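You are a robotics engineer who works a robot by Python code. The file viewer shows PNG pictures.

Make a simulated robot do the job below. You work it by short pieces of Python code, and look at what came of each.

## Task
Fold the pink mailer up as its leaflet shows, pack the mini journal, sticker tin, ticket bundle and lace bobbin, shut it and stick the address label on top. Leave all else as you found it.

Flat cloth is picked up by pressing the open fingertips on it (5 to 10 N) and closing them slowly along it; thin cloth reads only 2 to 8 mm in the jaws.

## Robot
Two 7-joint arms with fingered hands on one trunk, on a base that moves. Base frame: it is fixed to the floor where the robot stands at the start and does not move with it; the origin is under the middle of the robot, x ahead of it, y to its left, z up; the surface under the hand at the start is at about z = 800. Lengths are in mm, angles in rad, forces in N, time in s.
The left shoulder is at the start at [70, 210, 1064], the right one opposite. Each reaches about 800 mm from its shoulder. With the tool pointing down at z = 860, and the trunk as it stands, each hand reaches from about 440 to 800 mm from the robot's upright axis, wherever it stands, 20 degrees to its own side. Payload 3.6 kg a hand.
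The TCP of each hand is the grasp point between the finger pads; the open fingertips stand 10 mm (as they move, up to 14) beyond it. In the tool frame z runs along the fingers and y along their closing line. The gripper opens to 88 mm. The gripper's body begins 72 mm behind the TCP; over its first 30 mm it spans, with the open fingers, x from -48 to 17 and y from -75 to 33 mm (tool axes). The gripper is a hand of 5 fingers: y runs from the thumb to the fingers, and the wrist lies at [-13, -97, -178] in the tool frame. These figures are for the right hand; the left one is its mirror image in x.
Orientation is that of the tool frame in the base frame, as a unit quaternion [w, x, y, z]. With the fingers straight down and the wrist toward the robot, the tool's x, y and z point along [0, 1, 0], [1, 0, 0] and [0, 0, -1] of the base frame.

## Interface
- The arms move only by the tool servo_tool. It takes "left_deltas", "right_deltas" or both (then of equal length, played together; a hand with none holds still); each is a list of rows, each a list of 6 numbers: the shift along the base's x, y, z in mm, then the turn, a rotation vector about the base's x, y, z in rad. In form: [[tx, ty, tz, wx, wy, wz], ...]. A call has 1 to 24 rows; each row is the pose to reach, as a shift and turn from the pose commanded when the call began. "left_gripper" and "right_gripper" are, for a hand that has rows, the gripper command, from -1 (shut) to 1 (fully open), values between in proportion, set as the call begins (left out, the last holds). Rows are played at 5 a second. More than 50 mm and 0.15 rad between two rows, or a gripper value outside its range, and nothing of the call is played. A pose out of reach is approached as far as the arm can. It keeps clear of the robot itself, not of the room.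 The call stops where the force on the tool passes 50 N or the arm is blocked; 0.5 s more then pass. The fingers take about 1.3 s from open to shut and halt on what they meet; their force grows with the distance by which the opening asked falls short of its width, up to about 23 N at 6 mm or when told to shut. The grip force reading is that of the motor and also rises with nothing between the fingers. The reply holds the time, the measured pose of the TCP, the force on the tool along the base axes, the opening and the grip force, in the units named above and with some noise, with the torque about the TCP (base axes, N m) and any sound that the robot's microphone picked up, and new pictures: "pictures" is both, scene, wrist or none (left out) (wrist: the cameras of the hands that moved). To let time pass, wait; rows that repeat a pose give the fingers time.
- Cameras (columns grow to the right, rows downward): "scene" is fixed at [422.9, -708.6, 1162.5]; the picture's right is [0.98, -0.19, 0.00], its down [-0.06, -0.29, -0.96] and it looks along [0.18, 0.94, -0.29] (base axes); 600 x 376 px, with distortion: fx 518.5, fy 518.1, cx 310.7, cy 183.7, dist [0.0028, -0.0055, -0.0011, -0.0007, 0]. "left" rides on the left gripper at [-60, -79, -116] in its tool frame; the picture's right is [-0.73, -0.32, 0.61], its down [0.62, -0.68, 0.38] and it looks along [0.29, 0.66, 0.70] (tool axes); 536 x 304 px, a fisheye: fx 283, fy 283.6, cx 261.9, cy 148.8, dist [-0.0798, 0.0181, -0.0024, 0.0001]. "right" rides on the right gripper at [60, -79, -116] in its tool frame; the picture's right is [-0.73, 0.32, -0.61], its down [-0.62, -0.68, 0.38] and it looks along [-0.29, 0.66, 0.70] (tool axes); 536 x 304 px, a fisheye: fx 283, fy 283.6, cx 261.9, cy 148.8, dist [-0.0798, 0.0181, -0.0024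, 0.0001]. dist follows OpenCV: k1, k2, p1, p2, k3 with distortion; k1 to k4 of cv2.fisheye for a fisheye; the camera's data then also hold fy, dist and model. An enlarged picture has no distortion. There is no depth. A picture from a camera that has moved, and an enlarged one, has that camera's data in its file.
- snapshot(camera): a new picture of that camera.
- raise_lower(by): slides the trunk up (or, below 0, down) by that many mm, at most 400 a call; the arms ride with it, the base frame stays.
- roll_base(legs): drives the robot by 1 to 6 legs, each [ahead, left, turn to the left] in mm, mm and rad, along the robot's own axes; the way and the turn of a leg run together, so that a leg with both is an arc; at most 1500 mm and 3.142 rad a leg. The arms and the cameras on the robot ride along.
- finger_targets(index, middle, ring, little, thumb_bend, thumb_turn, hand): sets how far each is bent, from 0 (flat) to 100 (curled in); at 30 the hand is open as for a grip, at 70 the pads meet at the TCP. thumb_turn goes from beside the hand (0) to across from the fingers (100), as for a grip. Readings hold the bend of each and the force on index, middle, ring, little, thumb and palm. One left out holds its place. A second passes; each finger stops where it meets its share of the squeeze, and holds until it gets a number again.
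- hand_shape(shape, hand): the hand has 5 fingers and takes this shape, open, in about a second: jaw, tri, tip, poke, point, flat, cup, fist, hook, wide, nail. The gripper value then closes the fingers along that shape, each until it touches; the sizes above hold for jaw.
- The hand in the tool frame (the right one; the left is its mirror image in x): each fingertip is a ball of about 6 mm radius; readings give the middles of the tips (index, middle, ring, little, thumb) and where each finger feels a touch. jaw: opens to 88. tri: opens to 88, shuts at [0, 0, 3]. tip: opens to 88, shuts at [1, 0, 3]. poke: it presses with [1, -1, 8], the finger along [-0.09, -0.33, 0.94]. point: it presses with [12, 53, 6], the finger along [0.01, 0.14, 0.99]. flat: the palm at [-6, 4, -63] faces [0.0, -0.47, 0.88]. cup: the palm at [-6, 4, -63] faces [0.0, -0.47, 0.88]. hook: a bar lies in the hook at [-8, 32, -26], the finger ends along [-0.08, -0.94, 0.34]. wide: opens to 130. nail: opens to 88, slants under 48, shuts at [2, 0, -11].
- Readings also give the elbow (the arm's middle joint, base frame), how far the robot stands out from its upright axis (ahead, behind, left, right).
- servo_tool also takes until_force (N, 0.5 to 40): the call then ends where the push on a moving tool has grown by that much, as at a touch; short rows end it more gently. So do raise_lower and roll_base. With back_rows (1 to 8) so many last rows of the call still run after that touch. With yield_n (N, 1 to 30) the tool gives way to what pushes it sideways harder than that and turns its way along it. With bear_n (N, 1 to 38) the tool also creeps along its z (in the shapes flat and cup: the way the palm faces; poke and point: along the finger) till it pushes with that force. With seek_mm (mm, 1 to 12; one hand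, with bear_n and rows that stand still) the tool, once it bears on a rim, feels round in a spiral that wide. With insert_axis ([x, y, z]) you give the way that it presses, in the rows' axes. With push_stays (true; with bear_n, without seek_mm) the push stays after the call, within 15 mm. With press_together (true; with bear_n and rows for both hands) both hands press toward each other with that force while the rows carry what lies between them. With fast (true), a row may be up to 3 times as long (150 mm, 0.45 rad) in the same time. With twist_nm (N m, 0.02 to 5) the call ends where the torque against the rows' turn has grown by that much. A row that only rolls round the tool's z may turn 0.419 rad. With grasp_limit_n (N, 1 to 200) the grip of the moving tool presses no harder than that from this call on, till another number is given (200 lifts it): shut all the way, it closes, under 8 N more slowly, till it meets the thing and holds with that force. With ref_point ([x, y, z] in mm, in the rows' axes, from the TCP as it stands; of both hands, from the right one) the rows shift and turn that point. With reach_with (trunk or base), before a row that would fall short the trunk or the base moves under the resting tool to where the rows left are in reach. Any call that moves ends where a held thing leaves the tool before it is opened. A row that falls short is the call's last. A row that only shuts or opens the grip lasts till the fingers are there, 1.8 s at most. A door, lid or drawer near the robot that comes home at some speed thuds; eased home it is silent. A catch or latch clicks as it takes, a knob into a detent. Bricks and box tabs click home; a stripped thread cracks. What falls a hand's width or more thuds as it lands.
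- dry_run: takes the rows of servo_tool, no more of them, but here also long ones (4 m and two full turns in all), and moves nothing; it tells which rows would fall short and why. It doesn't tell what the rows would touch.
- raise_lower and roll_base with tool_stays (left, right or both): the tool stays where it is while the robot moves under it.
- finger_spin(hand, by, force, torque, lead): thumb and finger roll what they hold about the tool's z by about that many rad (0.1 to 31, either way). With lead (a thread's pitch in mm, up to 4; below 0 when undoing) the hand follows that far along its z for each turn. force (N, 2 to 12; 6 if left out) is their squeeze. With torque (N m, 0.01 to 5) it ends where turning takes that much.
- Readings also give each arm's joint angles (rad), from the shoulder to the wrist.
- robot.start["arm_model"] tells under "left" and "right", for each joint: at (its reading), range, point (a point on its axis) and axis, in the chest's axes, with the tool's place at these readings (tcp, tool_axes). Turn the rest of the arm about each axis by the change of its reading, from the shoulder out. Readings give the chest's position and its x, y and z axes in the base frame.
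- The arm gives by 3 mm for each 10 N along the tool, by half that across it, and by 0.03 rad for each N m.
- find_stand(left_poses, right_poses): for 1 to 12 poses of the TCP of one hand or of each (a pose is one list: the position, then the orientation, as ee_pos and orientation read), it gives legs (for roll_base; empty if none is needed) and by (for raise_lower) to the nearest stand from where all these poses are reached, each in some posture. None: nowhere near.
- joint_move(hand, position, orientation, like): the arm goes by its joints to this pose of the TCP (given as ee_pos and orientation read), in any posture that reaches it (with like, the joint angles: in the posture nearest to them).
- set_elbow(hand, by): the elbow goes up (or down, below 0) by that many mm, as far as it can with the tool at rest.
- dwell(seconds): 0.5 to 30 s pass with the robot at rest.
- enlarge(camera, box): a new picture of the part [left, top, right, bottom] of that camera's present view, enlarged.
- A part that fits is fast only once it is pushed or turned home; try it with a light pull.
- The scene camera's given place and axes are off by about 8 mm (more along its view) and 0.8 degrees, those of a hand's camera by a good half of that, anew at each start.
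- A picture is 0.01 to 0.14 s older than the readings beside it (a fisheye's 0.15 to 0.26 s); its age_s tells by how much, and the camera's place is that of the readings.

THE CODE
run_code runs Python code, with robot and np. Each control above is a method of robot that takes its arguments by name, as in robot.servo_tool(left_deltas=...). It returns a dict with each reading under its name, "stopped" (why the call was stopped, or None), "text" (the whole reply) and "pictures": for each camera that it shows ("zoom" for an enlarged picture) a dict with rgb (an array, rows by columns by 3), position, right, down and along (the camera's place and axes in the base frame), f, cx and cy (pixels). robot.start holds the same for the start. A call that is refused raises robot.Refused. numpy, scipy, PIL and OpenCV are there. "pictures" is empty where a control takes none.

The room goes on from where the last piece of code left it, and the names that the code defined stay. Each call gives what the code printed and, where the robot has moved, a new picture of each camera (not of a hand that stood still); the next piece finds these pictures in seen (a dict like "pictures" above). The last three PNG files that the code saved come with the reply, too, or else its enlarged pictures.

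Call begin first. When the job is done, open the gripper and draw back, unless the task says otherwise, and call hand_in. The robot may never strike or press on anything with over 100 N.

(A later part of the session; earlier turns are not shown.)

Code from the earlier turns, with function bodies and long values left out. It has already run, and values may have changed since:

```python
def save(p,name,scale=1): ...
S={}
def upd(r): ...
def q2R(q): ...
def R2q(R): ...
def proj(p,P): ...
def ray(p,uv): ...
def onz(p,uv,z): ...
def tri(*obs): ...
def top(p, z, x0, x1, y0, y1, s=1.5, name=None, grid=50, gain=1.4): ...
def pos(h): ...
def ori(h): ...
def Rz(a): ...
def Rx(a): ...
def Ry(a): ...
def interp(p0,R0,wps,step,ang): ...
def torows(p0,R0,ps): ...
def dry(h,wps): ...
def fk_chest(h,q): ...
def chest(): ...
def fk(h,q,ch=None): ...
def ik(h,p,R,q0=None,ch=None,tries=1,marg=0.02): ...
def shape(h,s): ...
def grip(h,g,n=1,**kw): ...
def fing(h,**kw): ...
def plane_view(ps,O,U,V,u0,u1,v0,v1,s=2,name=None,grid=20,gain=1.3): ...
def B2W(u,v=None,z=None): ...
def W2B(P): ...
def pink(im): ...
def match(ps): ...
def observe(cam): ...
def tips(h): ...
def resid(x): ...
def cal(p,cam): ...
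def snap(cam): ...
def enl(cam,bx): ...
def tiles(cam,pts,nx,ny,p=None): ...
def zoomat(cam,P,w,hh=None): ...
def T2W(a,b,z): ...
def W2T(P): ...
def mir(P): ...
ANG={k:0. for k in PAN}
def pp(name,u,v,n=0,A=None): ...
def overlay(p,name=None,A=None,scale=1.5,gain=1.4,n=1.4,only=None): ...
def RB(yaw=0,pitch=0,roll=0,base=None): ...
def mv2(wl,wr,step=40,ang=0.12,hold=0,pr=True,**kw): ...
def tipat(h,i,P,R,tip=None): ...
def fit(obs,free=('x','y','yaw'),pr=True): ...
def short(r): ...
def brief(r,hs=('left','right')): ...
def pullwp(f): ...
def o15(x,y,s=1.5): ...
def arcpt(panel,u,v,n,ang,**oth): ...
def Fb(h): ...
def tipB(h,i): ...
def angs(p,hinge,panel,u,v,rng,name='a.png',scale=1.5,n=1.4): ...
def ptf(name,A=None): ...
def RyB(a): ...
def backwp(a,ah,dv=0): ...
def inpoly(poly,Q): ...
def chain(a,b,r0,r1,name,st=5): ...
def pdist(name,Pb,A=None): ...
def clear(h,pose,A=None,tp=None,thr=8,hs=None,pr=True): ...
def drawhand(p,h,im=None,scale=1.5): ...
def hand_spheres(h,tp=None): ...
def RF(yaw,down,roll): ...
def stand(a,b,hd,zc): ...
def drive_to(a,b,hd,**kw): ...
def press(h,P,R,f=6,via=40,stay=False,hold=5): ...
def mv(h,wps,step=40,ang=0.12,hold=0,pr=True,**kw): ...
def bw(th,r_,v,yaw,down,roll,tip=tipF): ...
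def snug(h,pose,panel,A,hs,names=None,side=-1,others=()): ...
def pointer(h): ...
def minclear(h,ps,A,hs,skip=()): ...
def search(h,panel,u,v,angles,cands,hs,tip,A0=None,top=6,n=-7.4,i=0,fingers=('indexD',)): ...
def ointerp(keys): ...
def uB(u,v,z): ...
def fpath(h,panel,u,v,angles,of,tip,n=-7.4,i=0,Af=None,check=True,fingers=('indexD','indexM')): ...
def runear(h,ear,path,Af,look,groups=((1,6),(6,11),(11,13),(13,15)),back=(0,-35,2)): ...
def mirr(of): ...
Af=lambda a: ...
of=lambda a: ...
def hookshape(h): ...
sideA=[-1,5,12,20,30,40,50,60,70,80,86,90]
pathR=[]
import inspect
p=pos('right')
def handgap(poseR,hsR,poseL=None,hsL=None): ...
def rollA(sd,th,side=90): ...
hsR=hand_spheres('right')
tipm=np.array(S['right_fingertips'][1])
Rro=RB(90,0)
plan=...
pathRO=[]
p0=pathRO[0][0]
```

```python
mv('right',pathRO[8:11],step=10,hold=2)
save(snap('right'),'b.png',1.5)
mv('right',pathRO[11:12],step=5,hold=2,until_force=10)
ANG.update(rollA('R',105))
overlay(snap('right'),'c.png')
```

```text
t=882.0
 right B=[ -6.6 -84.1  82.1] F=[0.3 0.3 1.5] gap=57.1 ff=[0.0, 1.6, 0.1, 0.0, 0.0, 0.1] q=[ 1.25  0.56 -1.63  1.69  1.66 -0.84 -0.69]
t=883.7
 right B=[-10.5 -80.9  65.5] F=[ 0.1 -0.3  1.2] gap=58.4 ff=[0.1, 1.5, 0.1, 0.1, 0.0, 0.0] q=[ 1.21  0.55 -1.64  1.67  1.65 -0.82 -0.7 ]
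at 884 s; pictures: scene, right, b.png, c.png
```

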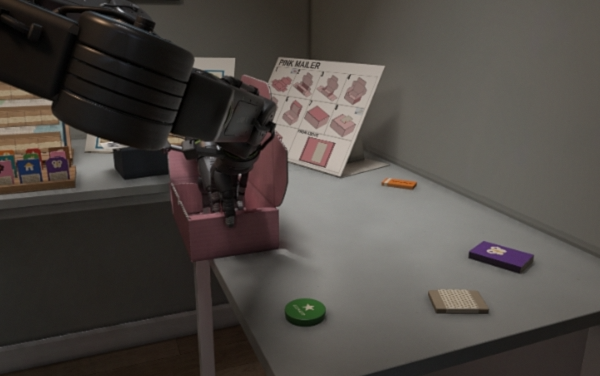

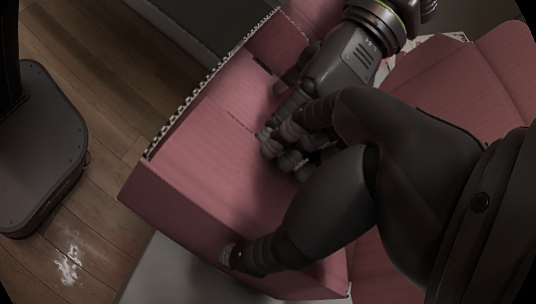

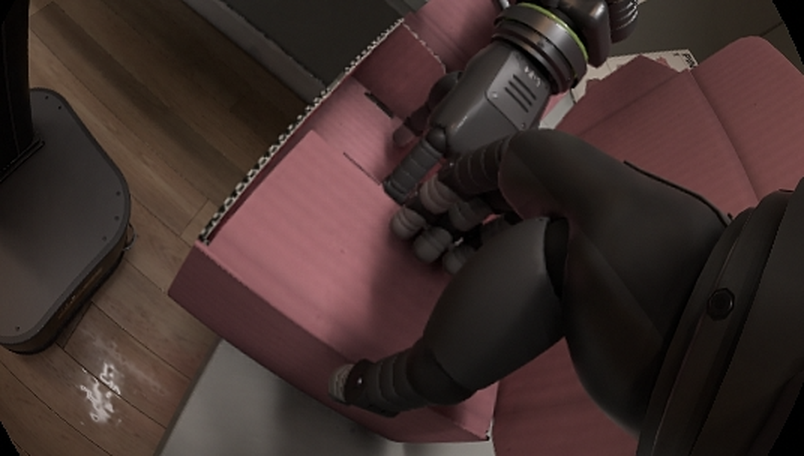

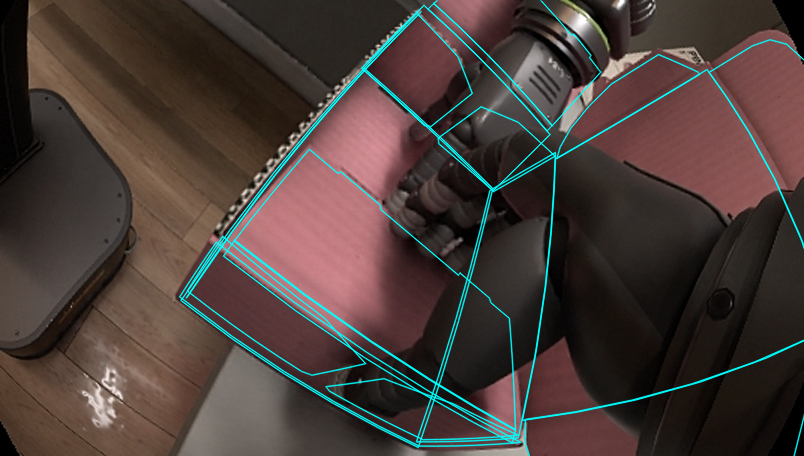

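```python
mv('right',pathRO[12:14],step=5,hold=1,until_force=10)
def pinchplan(sd,th,r):
    "TCP (v,z) and opening for fingertip on the inner flap at th and thumb on the wall"
    A=rollA(sd,th); sg=1 if sd=='L' else -1
    f=pp('inner'+sd,0,sg*(183.5+r),-7.4,A); t=sg*116.0
    return (f[1]+t)/2,f[2]+3,abs(f[1]-t)-12
for th,r in[(125,57),(135,56),(145,54),(155,51),(165,48),(180,45)]: print(th,np.round(pinchplan('R',th,r),1))
for th,r in[(135,56),(145,54)]:
    v,z,op=pinchplan('R',th,r)
    mv('right',(B2W([-9,v,z]),Rro),step=5,pr=False)
    brief(grip('right',op/44-1,2,grasp_limit_n=10),('right',))
ANG.update(rollA('R',145)); overlay(snap('right'),'b.png'); overlay(snap('left'),'c.png')
```

```text
t=887.5
 right B=[-10.1 -86.   45.4] F=[-0.   0.5  1.1] gap=57.7 ff=[0.2, 1.6, 0.0, 0.0, 0.1, 0.0] q=[ 1.2   0.54 -1.66  1.64  1.66 -0.78 -0.76]
125 [-83.5  46.3  52.9]
135 [-86.6  38.5  46.8]
145 [-90.5  32.9  39. ]
155 [-94.9  29.8  30.3]
165 [-99.2  28.5  21.6]
180 [-105.3   27.9    9.4]
t=890.1
 right B=[ -7.  -87.1  40.2] F=[-0.2  0.6  1.3] gap=42.1 ff=[0.9, 0.7, 0.1, 0.1, 1.3, 0.1] q=[ 1.19  0.53 -1.67  1.61  1.66 -0.78 -0.76]
t=891.3
 right B=[ -9.9 -88.9  33.3] F=[-0.8  1.5  1.2] gap=47.6 ff=[0.7, 0.7, 0.1, 0.0, 0.0, 0.0] q=[ 1.17  0.54 -1.66  1.61  1.67 -0.78 -0.79]
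  stopped in row 2 (right hand): the held thing left the tool; the commanded pose is now the measured one
Traceback (most recent call last):
  File "code113", line 10, in <module>
    mv('right',(B2W([-9,v,z]),Rro),step=5,pr=False)
    ~~^^^^^^^^^^^^^^^^^^^^^^^^^^^^^^^^^^^^^^^^^^^^^
  File "code68", line 14, in mv
    if odd: raise RuntimeError('stopped')
            ^^^^^^^^^^^^^^^^^^^^^^^^^^^^^
RuntimeError: stopped
at 891 s; pictures: scene, right
```

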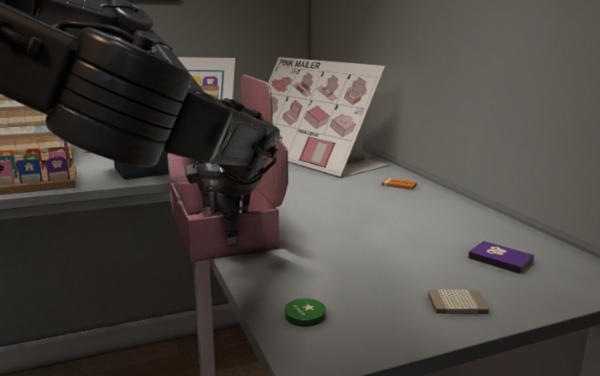

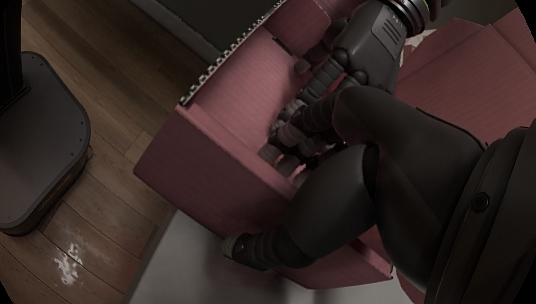

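```python
def mvs(h,wps,**kw):
    for i in range(4):
        try: return mv(h,wps,**kw)
        except RuntimeError:
            if not (S['stopped'] and 'held thing left' in S['stopped']): raise
            if isinstance(wps,list): raise
for th,r in[(145,54),(155,51)]:
    v,z,op=pinchplan('R',th,r)
    mvs('right',(B2W([-9,v,z]),Rro),step=5,pr=False)
    brief(grip('right',op/44-1,2,grasp_limit_n=10),('right',))
    print([np.round(tipB('right',i),1) for i in (0,1,2,4)])
ANG.update(rollA('R',155)); overlay(snap('right'),'b.png'); overlay(snap('left'),'c.png')
```

```text
t=895.8
 right B=[ -7.9 -91.9  34.2] F=[-0.5 -0.   1.3] gap=33.6 ff=[0.9, 0.7, 0.1, 0.0, 1.3, 0.0] q=[ 1.17  0.54 -1.66  1.61  1.66 -0.77 -0.78]
[array([-13.1, -67.8,  30.4]), array([  1.3, -67.7,  31.6]), array([ 14.9, -69.3,  34.3]), array([  -8.2, -114.7,   32. ])]
t=897.0
 right B=[ -9.  -91.8  29.2] F=[-0.8 -0.8  0.5] gap=38.7 ff=[0.8, 0.5, 0.0, 0.0, 0.0, 0.1] q=[ 1.16  0.55 -1.66  1.61  1.66 -0.77 -0.79]
  stopped in row 2 (right hand): the held thing left the tool; the commanded pose is now the measured one
t=899.2
 right B=[ -8.9 -95.7  31.7] F=[ 0.4  0.1 -0.3] gap=27.7 ff=[1.1, 0.5, 0.0, 0.0, 2.0, 0.0] q=[ 1.16  0.56 -1.66  1.61  1.66 -0.78 -0.8 ]
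[array([-14.5, -75.3,  29.7]), array([  0.3, -74.3,  28.9]), array([ 14.5, -74.5,  32.2]), array([  -9.2, -114. ,   29.4])]
at 900 s; pictures: scene, right, b.png, c.png
```

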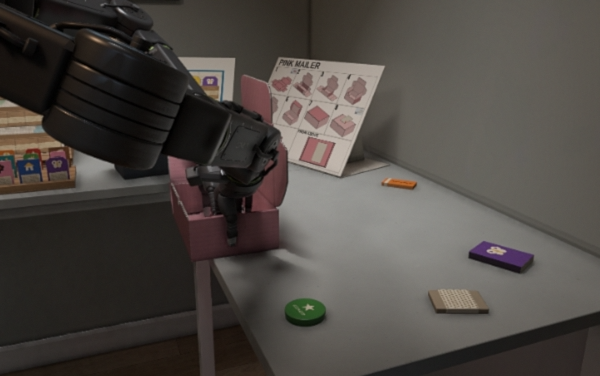

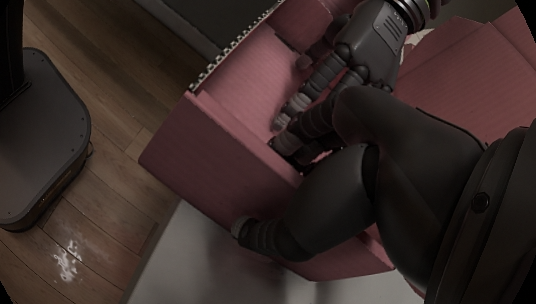

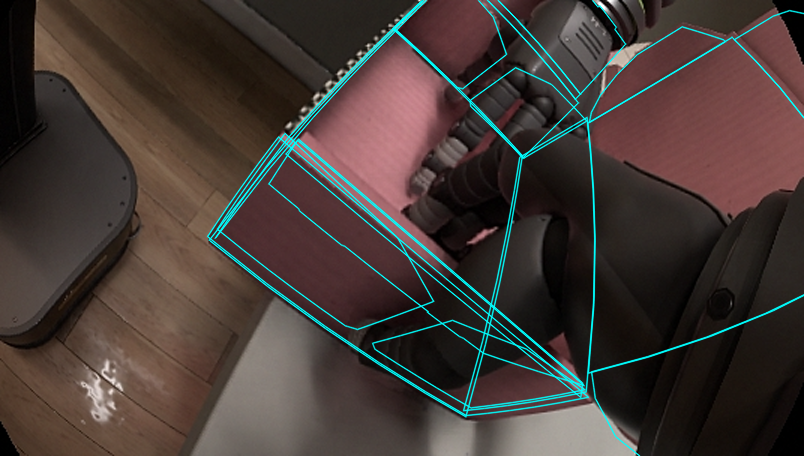

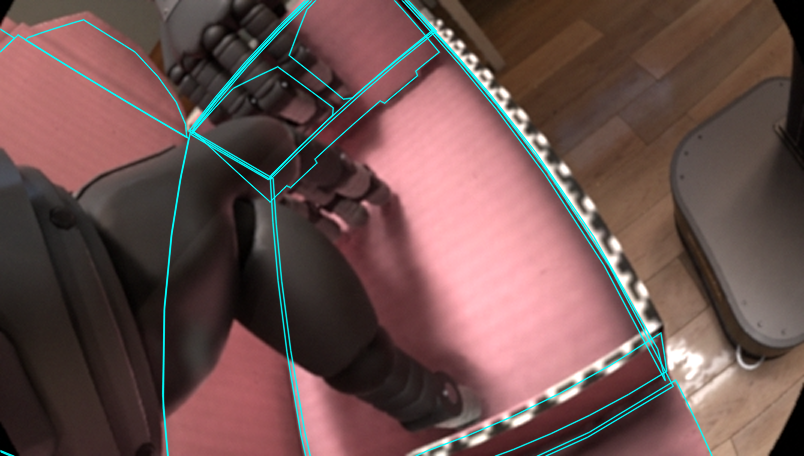

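```python
mvs('right',(B2W([-9,-99.5,27]),Rro),step=5,pr=False)
brief(grip('right',20/44-1,3,grasp_limit_n=12),('right',)); print([np.round(tipB('right',i),1) for i in (0,1,2,4)])
mvs('right',(B2W([-9,-103.5,26]),Rro),step=5,pr=False)
brief(grip('right',-1,4,grasp_limit_n=14),('right',)); print([np.round(tipB('right',i),1) for i in (0,1,2,4)])
ANG.update(rollA('R',180)); overlay(snap('right'),'b.png'); overlay(snap('left'),'c.png')
```

```text
t=902.3
 right B=[ -8.9 -95.7  31.4] F=[-0.2  1.5  0.5] gap=31.3 ff=[0.7, 0.6, 0.0, 0.0, 0.0, 0.1] q=[ 1.16  0.55 -1.66  1.61  1.66 -0.78 -0.8 ]
  stopped in row 1 (right hand): the held thing left the tool; the commanded pose is now the measured one
t=904.8
 right B=[-10.8 -98.9  27.5] F=[-0.5  1.4  0.8] gap=23.5 ff=[6.2, 2.5, 1.2, 0.0, 8.4, 0.1] q=[ 1.15  0.56 -1.66  1.6   1.67 -0.78 -0.82]
[array([-15.5, -80.7,  24.3]), array([ -1.7, -81.1,  24.4]), array([ 11.8, -81. ,  28.2]), array([ -10.8, -114.1,   25.3])]
t=907.6
 right B=[  -7.7 -100.9   27.6] F=[-1.2  7.2  3.3] gap=21.9 ff=[8.9, 4.4, 1.9, 0.9, 9.0, 0.0] q=[ 1.15  0.56 -1.65  1.59  1.68 -0.78 -0.84]
[array([-12.2, -82.6,  24.2]), array([  1.6, -83. ,  24.7]), array([ 14.9, -83. ,  28.2]), array([  -8.4, -114.7,   25. ])]
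at 908 s; pictures: scene, right, b.png, c.png
```

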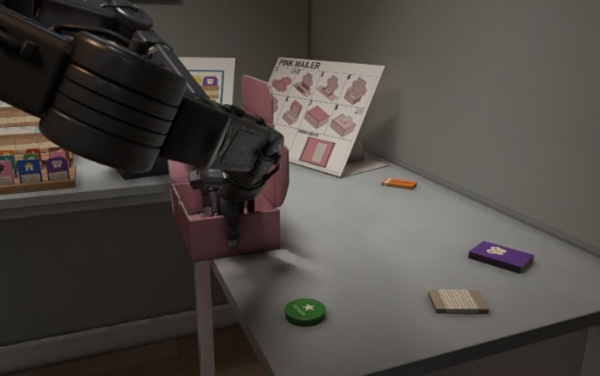

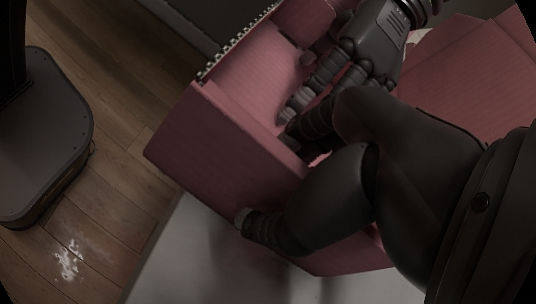

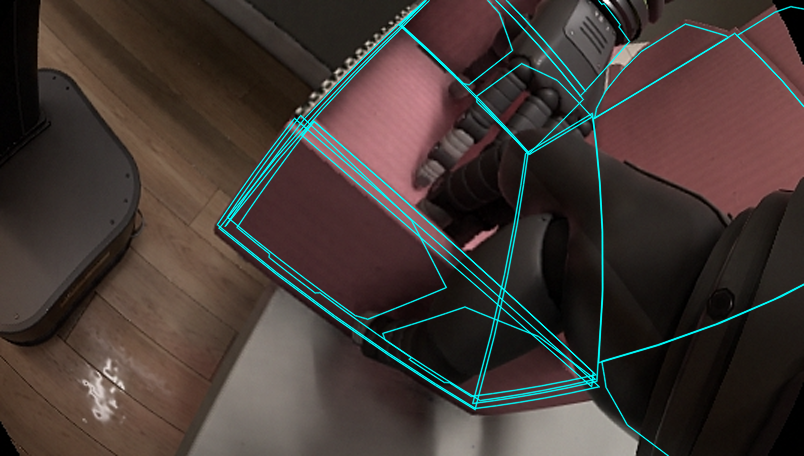

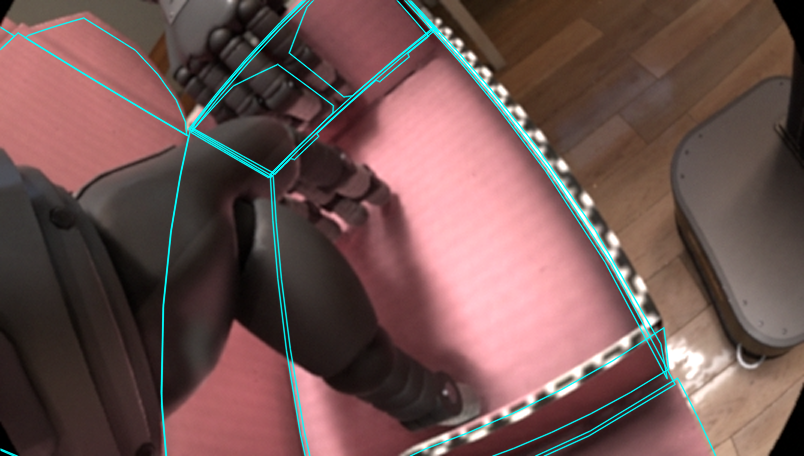

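```python
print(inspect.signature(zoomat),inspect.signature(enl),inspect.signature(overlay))
ANG.update(rollA('R',166))
z=zoomat('left',B2W([-35,-88,15]),130); save(z,'a.png',1.5); overlay(z,'b.png')
z2=zoomat('scene',B2W([0,-108,40]),130); overlay(z2,'c.png')
```

```text
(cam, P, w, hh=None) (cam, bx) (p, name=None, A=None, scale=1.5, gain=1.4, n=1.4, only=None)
at 911 s; pictures: a.png, b.png, c.png
```

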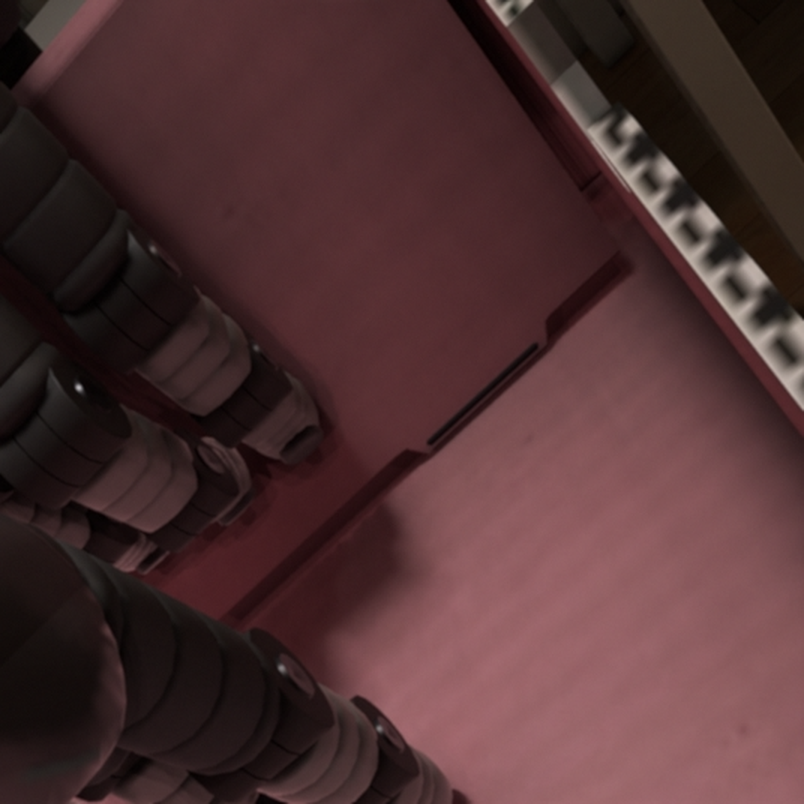

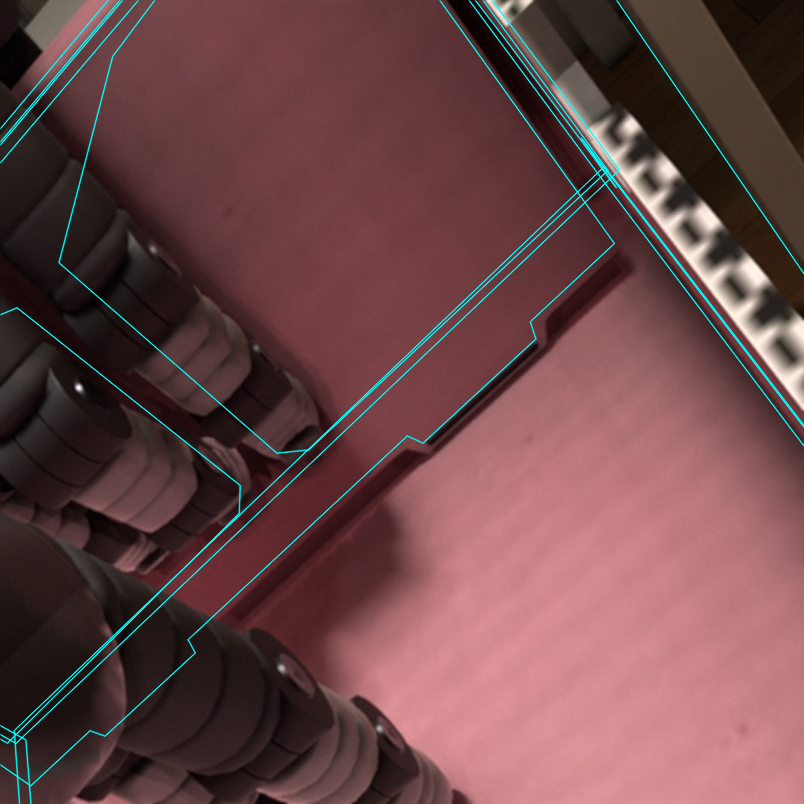

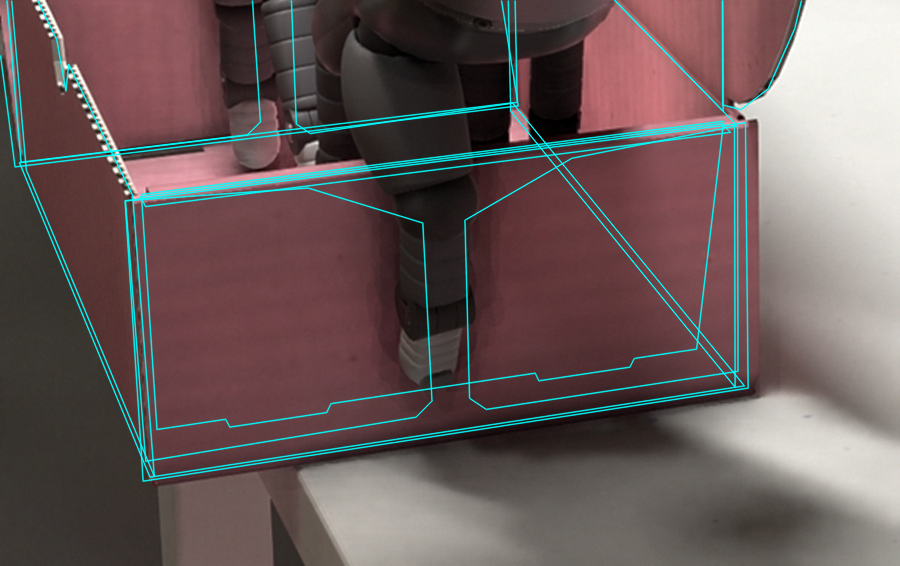

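```python
brief(grip('right',-1,5,grasp_limit_n=200)); print([np.round(tipB('right',i),1) for i in (0,1,2,4)])
z=zoomat('left',B2W([-35,-88,15]),130); save(z,'a.png',1.5)
```

```text
t=914.6
 left B=[-5.4 35.9 10.8] F=[ 2.3  0.9 14.8] gap=76.8 ff=[0.0, 10.0, 0.0, 0.0, 4.8, 0.0] q=[ 1.36  0.83 -2.04  1.78 -1.4   0.39  2.45]
 right B=[  -8.1 -102.7   27.7] F=[-0.7  0.5  3. ] gap=17.1 ff=[10.2, 4.8, 0.9, 1.6, 17.0, 0.0] q=[ 1.15  0.56 -1.65  1.59  1.68 -0.79 -0.83]
[array([-13.5, -88.6,  24.6]), array([  0.3, -88.6,  25.6]), array([ 15. , -87.9,  28. ]), array([  -8.7, -113.5,   26.6])]
at 915 s; pictures: scene, right, a.png
```

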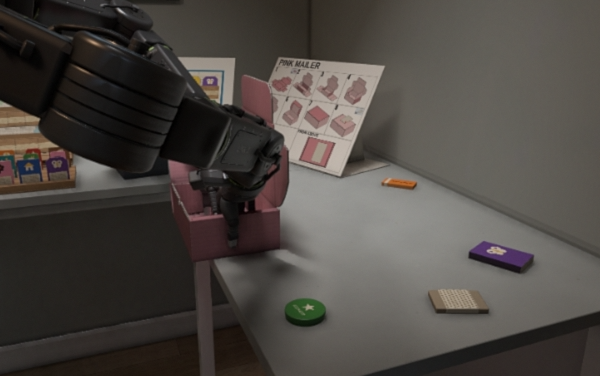

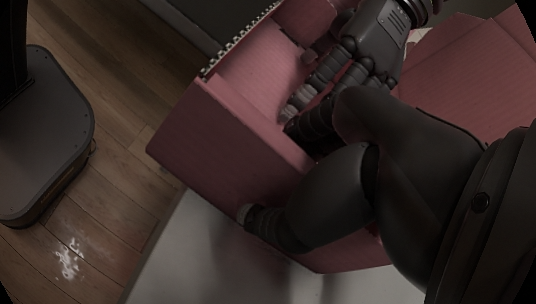

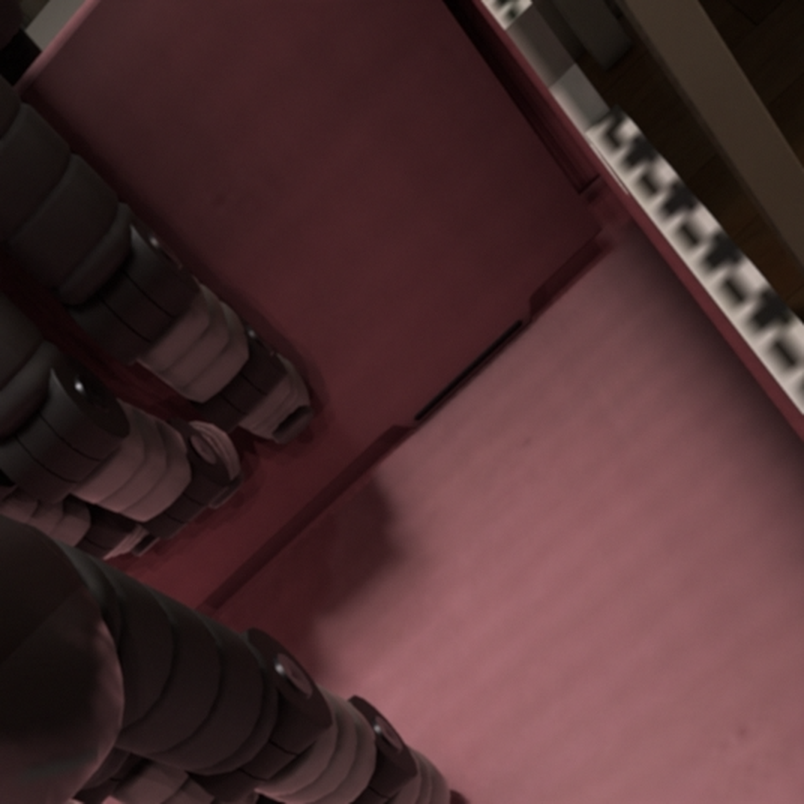

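```python
for i in range(2):
    brief(grip('right',-1,8),('right',)); print([np.round(tipB('right',i),1) for i in (0,1,2,4)],S['right_finger_force'],S['right_bend'])
ANG.update(rollA('R',172))
z=zoomat('left',B2W([-35,-88,15]),130); overlay(z,'a.png')
```

```text
t=918.5
 right B=[  -7.5 -103.5   27.1] F=[-1.  -3.   1.1] gap=14.3 ff=[8.7, 2.4, 2.3, 0.9, 16.4, 0.0] q=[ 1.15  0.56 -1.65  1.59  1.68 -0.79 -0.83]
[array([-12.3, -92.3,  23.4]), array([  0.8, -91.5,  24.9]), array([ 14.9, -91.2,  26.2]), array([  -8.7, -113. ,   26. ])] 22.5 [66.0, 66.0, 66.0, 68.0, 64.0, 100.0]
t=920.6
 right B=[  -7.3 -106.    24.9] F=[ 0.1 -4.9  2.6] gap=10.3 ff=[8.2, 2.2, 1.0, 2.1, 18.8, 0.0] q=[ 1.15  0.56 -1.65  1.59  1.68 -0.79 -0.84]
[array([-13. , -97.5,  22.1]), array([  1.4, -96.2,  23.7]), array([ 16. , -96.5,  25.7]), array([  -8.5, -114.3,   24.1])] 22.7 [69.0, 68.0, 68.0, 70.0, 65.0, 100.0]
at 921 s; pictures: scene, right, a.png
```

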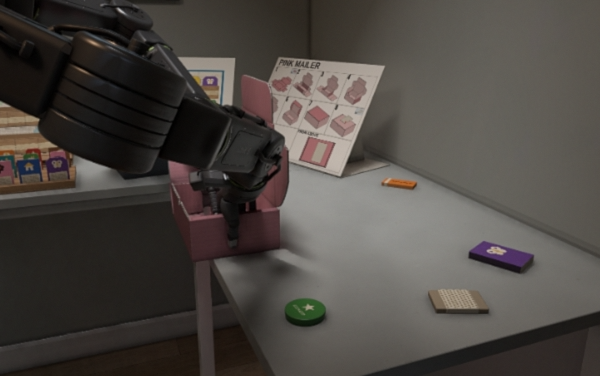

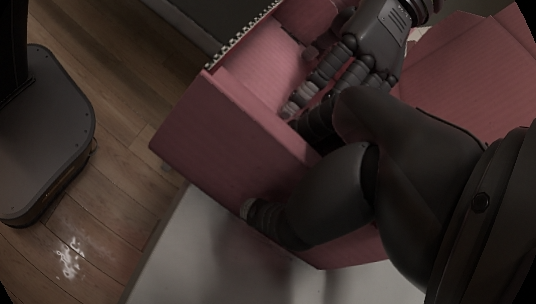

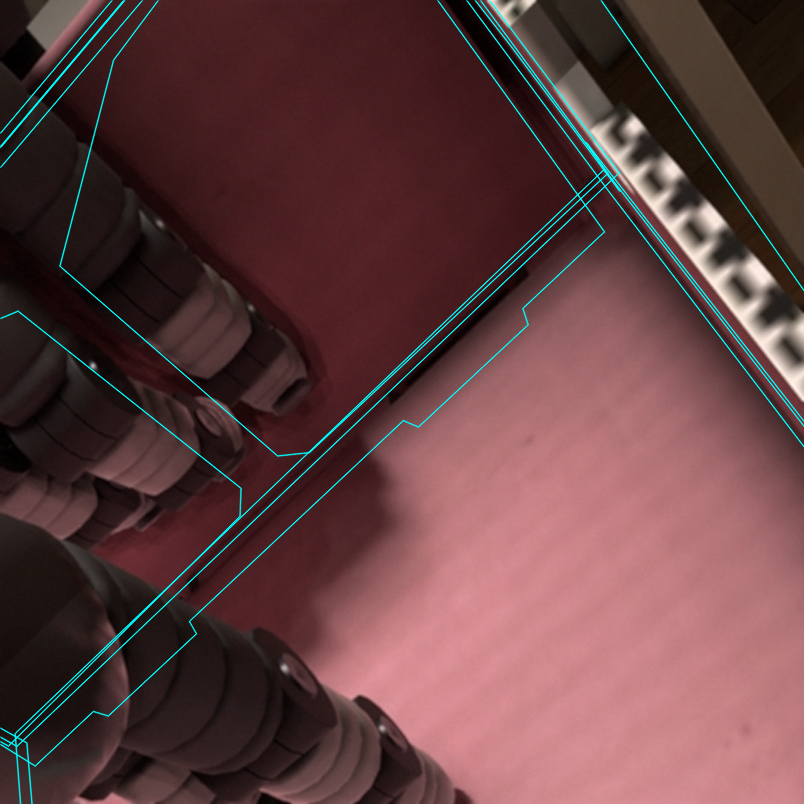

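```python
r=grip('right',-1,8); print(r['text']); print([np.round(tipB('right',i),1) for i in (0,1,2,4)])
print([k for k in S if not k.startswith(('left','right'))])
ANG.update(rollA('R',180))
z=zoomat('left',B2W([-35,-98,10]),90); save(z,'a.png',1.5); overlay(z,'b.png')
```

```text
time_s: 924.5
left_ee_pos: [420.7, 207.4, 810.9]
left_orientation: [0.011, 0.99, 0.139, 0.004]
left_force: [-0.3, 2.7, 15.1]
left_mean force: [-0.29, 2.48, 13.85]
left_still pressing with: 14
left_torque: [-0.04, -0.05, -0.06]
left_finger_gap: 75.8
left_finger_force: 0.0
left_shape: jaw
left_bend: [30.0, 30.0, 30.0, 30.0, 38.0, 97.0]
left_finger forces: [0.1, 8.1, 0.0, 0.1, 6.9, 0.1]
left_fingertips: [[-4.5, 50.0, 2.3], [9.2, 50.1, 2.8], [22.8, 50.1, 0.7], [36.1, 48.2, -16.1], [-0.8, -47.1, 1.0]]
left_touch: [-, [7.9, 51.9, 9.0], -, -, [-2.5, -51.5, 7.4]]
left_joint angles: [1.36, 0.829, -2.042, 1.782, -1.407, 0.394, 2.457]
left_elbow: [245.9, 493.9, 1150.1]
right_ee_pos: [445.1, 66.7, 825.1]
right_orientation: [-0.002, -0.095, 0.995, -0.004]
right_force: [1.7, -5.8, 2.1]
right_mean force: [1.49, -4.63, 2.09]
right_torque: [-0.02, 0.03, 0.07]
right_finger_gap: 8.8
right_finger_force: 22.7
right_shape: jaw
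right_bend: [69.0, 68.0, 68.0, 70.0, 65.0, 100.0]
right_finger forces: [8.7, 2.7, 0.8, 2.4, 19.7, 0.1]
right_fingertips: [[6.8, 8.0, 2.5], [-9.1, 8.9, 1.1], [-23.3, 9.4, -0.9], [-34.6, 8.3, -11.5], [1.2, -8.3, 0.9]]
right_touch: [[6.7, 5.0, 2.8], [-8.3, 4.7, 1.7], [-22.7, 5.4, -0.7], [-34.6, 5.1, -10.7], [1.0, -4.8, 1.2]]
right_joint angles: [1.154, 0.562, -1.653, 1.588, 1.677, -0.789, -0.836]
right_elbow: [345.3, -269.5, 1096.4]
right joints allow a turn about the tool's z of: [1.571, -1.745]
trunk travel left (down, up): [-748.0, 192.0]
robot x, y, heading: [-4.0, 50.3, 0.086]
stands out: [527.0, 267.0, 494.0, 417.0]
chest position: [-2.1, 52.8, 1212.0]
chest axes: [[0.9965, 0.0837, -0.0014], [-0.0837, 0.9965, 0.0003], [0.0015, -0.0002, 1.0]]
[array([-13.9, -97.8,  22.6]), array([  2. , -96.8,  23.9]), array([ 16.2, -96.3,  25.8]), array([  -8.2, -114. ,   24.3])]
['stopped', 'time_s', 'trunk travel left (down, up)', 'robot x, y, heading', 'stands out', 'chest position', 'chest axes', 'stopped in row 9 (left hand)', 'stopped in row 5 (left hand)', 'stopped in row 7 (left hand)', 'stopped in row 6 (right hand)', 'stopped in row 6 (left hand)', 'stopped in row 5 (right hand)', 'stopped in row 4 (left hand)', 'stopped in row 2 (right hand)', 'stopped in row 4 (right hand)', 'stopped in row 1 (right hand)']
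at 925 s; pictures: scene, a.png, b.png
```

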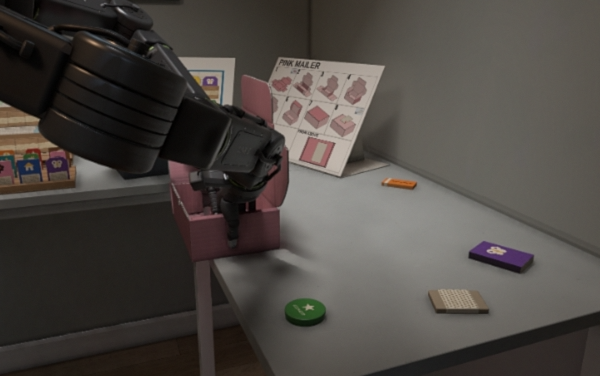

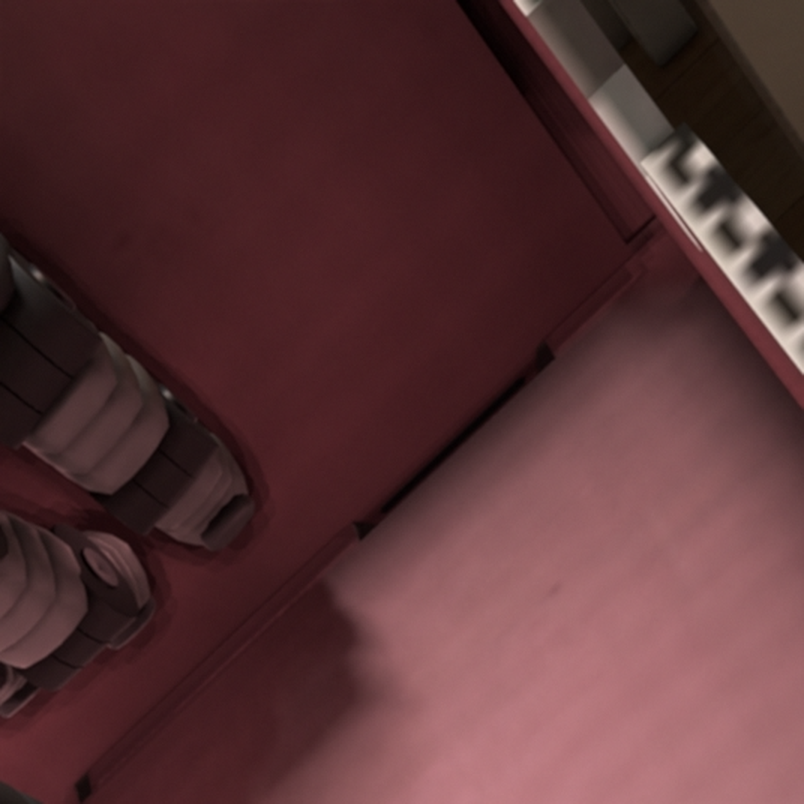

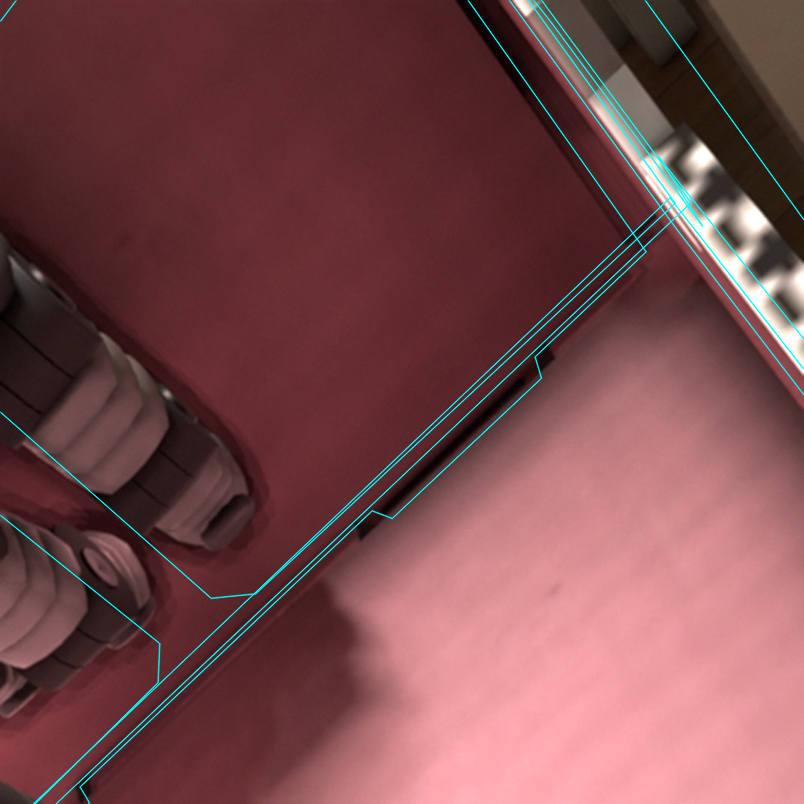

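```python
p=pos('right')
r=mvs('right',(p+uB(0,0.8,-7),None),step=1.5,until_force=12,hold=2); print([np.round(tipB('right',i),1) for i in (0,1,2,4)])
z=zoomat('left',B2W([-35,-98,10]),90); save(z,'a.png',1.5)
z2=zoomat('scene',B2W([0,-108,40]),130); save(z2,'c.png',1.5)
```

```text
t=928.5
 right B=[  -7.7 -105.8   24.7] F=[-3.6 -3.8  4.2] gap=8.8 ff=[8.8, 3.6, 0.7, 3.3, 19.5, 0.0] q=[ 1.15  0.56 -1.65  1.59  1.68 -0.8  -0.84]
  heard: click, click | stopped in row 6 (right hand): the force on the tool changed by as much as was asked; the commanded pose now lies on the row's line, as far along as the tool got
[array([-12.2, -97.6,  21.7]), array([  1.3, -96.8,  23.5]), array([ 15.5, -96.2,  25.4]), array([  -6.9, -113.6,   23.3])]
at 929 s; pictures: scene, a.png, c.png
```

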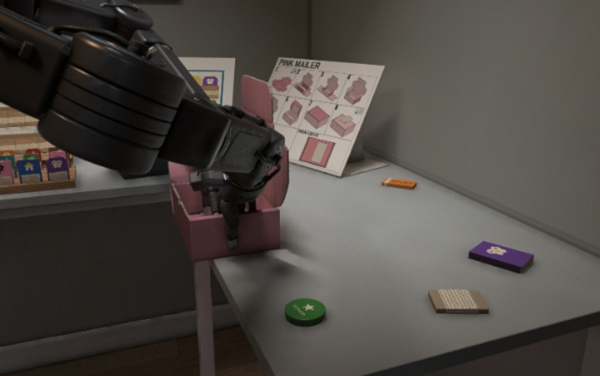

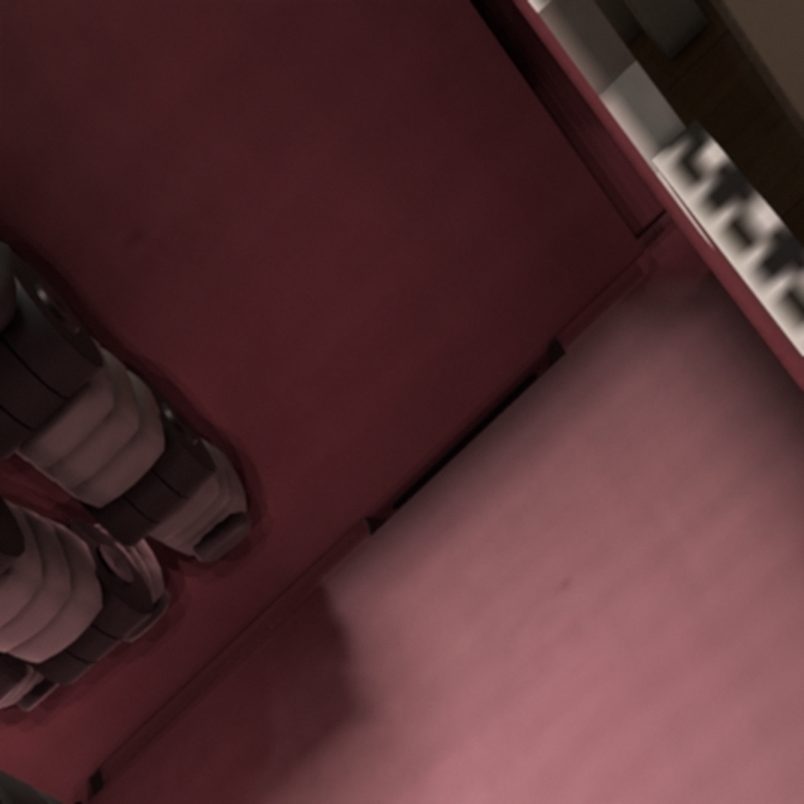

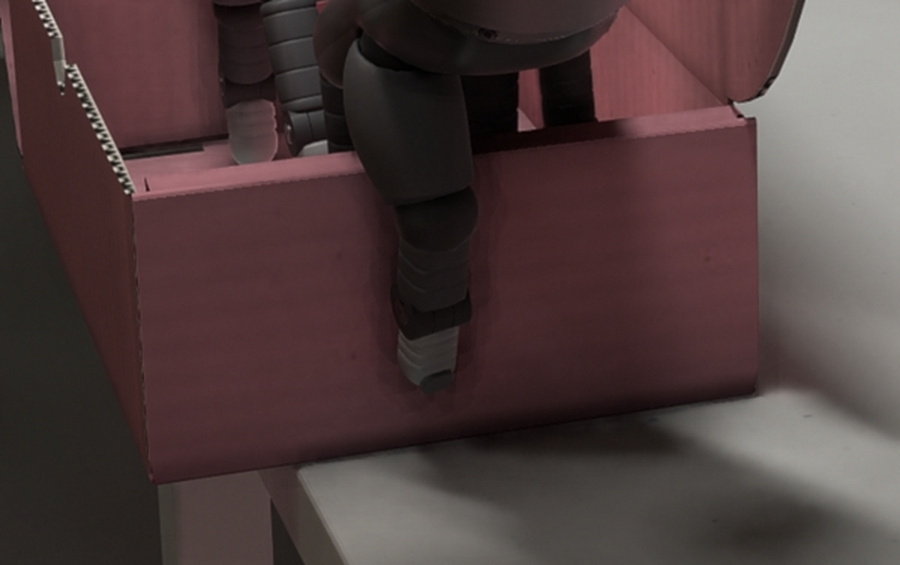

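```python
brief(grip('right',-0.1,4),('right',))
z=zoomat('left',B2W([-35,-98,10]),130); save(z,'a.png',1.5)
p=pos('right'); mvs('right',(p+uB(0,0,75),None),step=20)
overlay(snap('right'),'b.png'); overlay(snap('scene'),'c.png')
```

```text
t=934.3
 right B=[  -6.8 -106.1   24.8] F=[-0.   0.4  0.2] gap=38.6 ff=[0.1, 0.0, 0.0, 0.1, 0.1, 0.0] q=[ 1.15  0.56 -1.65  1.58  1.68 -0.8  -0.85]
  heard: click, click, click, click
t=936.3
 right B=[  -7.2 -104.5   99.7] F=[0.6 0.1 0.5] gap=38.6 ff=[0.1, 0.1, 0.1, 0.0, 0.0, 0.0] q=[ 1.26  0.61 -1.59  1.72  1.7  -0.9  -0.71]
at 937 s; pictures: scene, right, a.png, b.png, c.png
```

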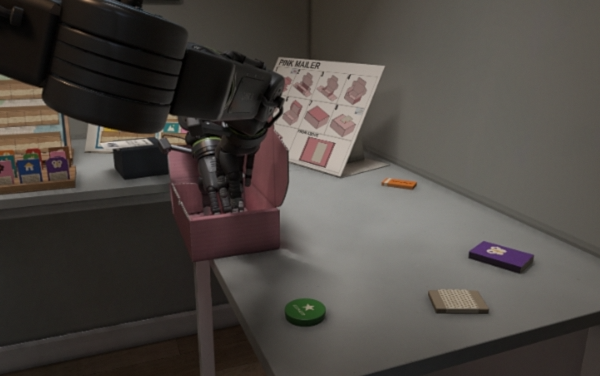

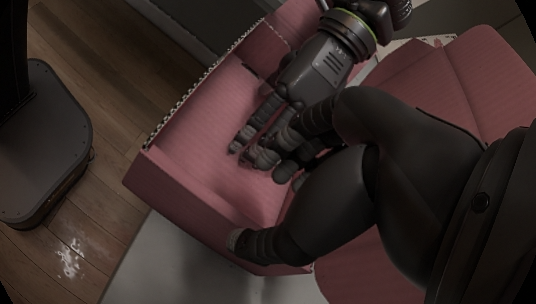

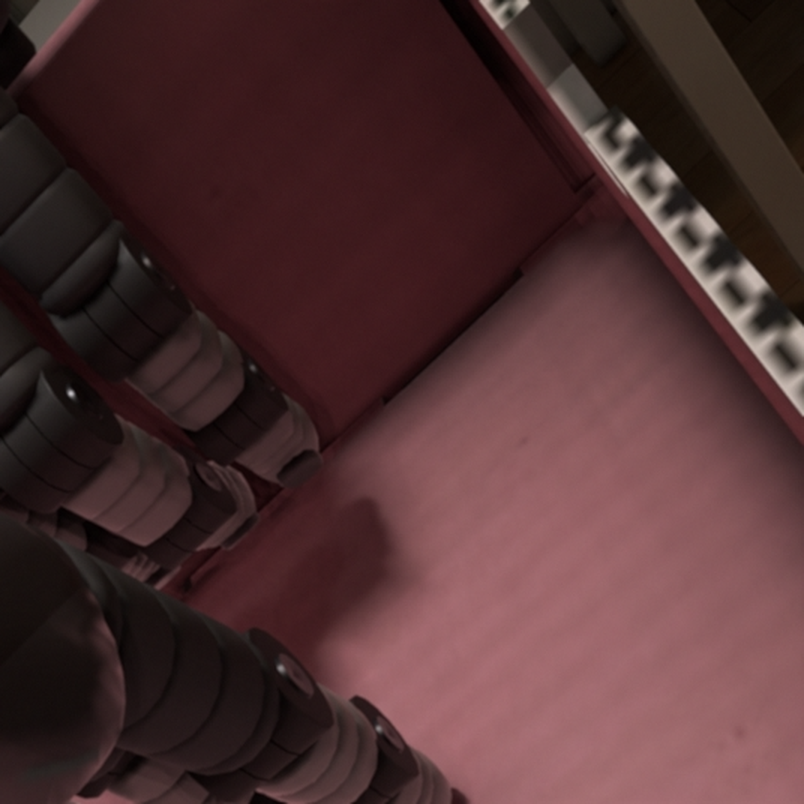

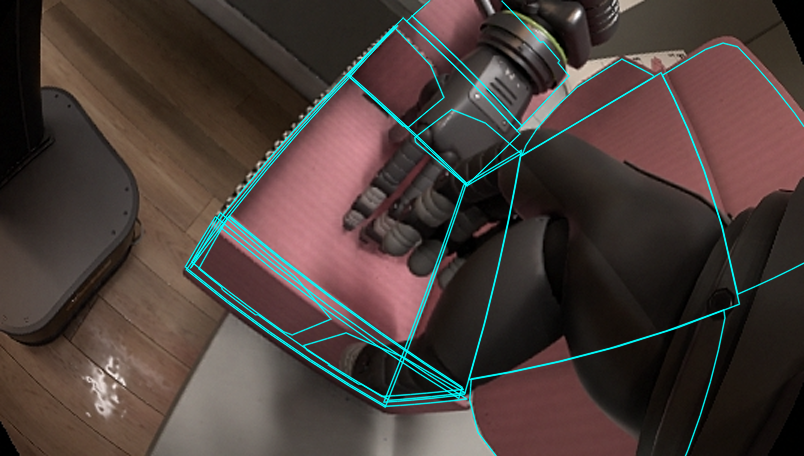

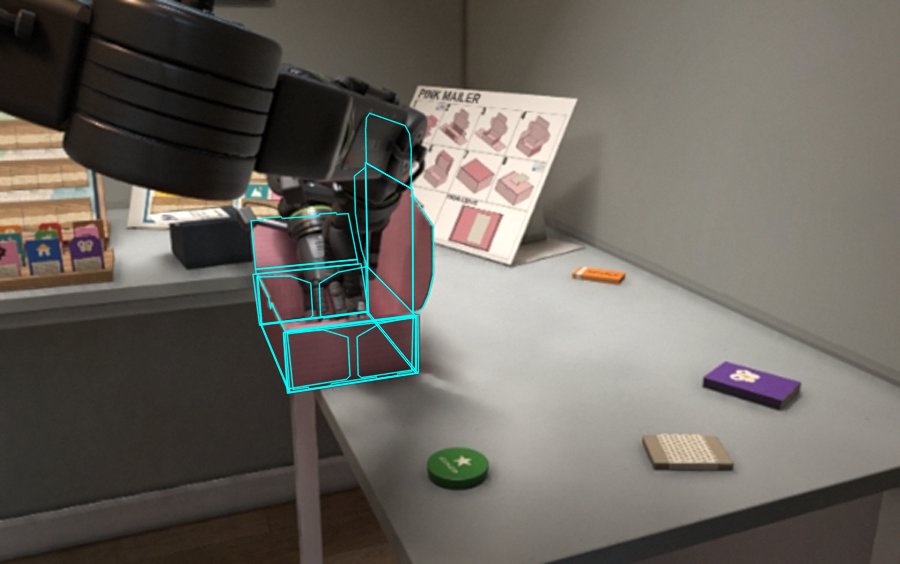

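```python
Rlo=RB(-90,0)
for P in ([-9,36,170],[-30,235,175],[-9,245,100],[-9,83,80],[-9,105,26]): print(ik('left',B2W(P),Rlo))
mv('left',[(B2W([-6,34,40]),RB(-87,0)),(B2W([-10,34,120]),Rlo),(B2W([-20,60,185]),Rlo),(B2W([-25,150,190]),Rlo)])
print(np.round(W2T(S['left_elbow'])))
pl=snap('left'); pr_=snap('right'); ps=zoomat('scene',B2W([0,-108,40]),130)
overlay(pl,'a.png'); overlay(pr_,'b.png'); overlay(ps,'c.png')
```

```text
(np.float64(0.0), array([ 1.44,  0.98, -1.63,  2.01, -1.37,  0.88,  2.57]))
(np.float64(0.0), array([ 0.74,  1.46, -0.88,  1.94, -1.11,  1.16,  1.98]))
(np.float64(0.0), array([ 1.11,  1.37, -1.47,  1.76, -1.06,  1.  ,  1.78]))
(np.float64(0.0), array([ 1.18,  1.05, -1.59,  1.9 , -1.4 ,  0.79,  2.32]))
(np.float64(0.0), array([ 1.26,  1.02, -1.86,  1.78, -1.24,  0.62,  2.1 ]))
t=941.9
 left B=[-25.2 150.6 184.5] F=[-0.1 -0.1 -0.2] gap=85.7 ff=[0.0, 0.0, 0.0, 0.0, 0.0, 0.0] q=[ 1.69  1.31 -1.86  2.06 -1.13  0.96  2.22]
[-184.  612.  417.]
at 942 s; pictures: scene, left, a.png, b.png, c.png
```

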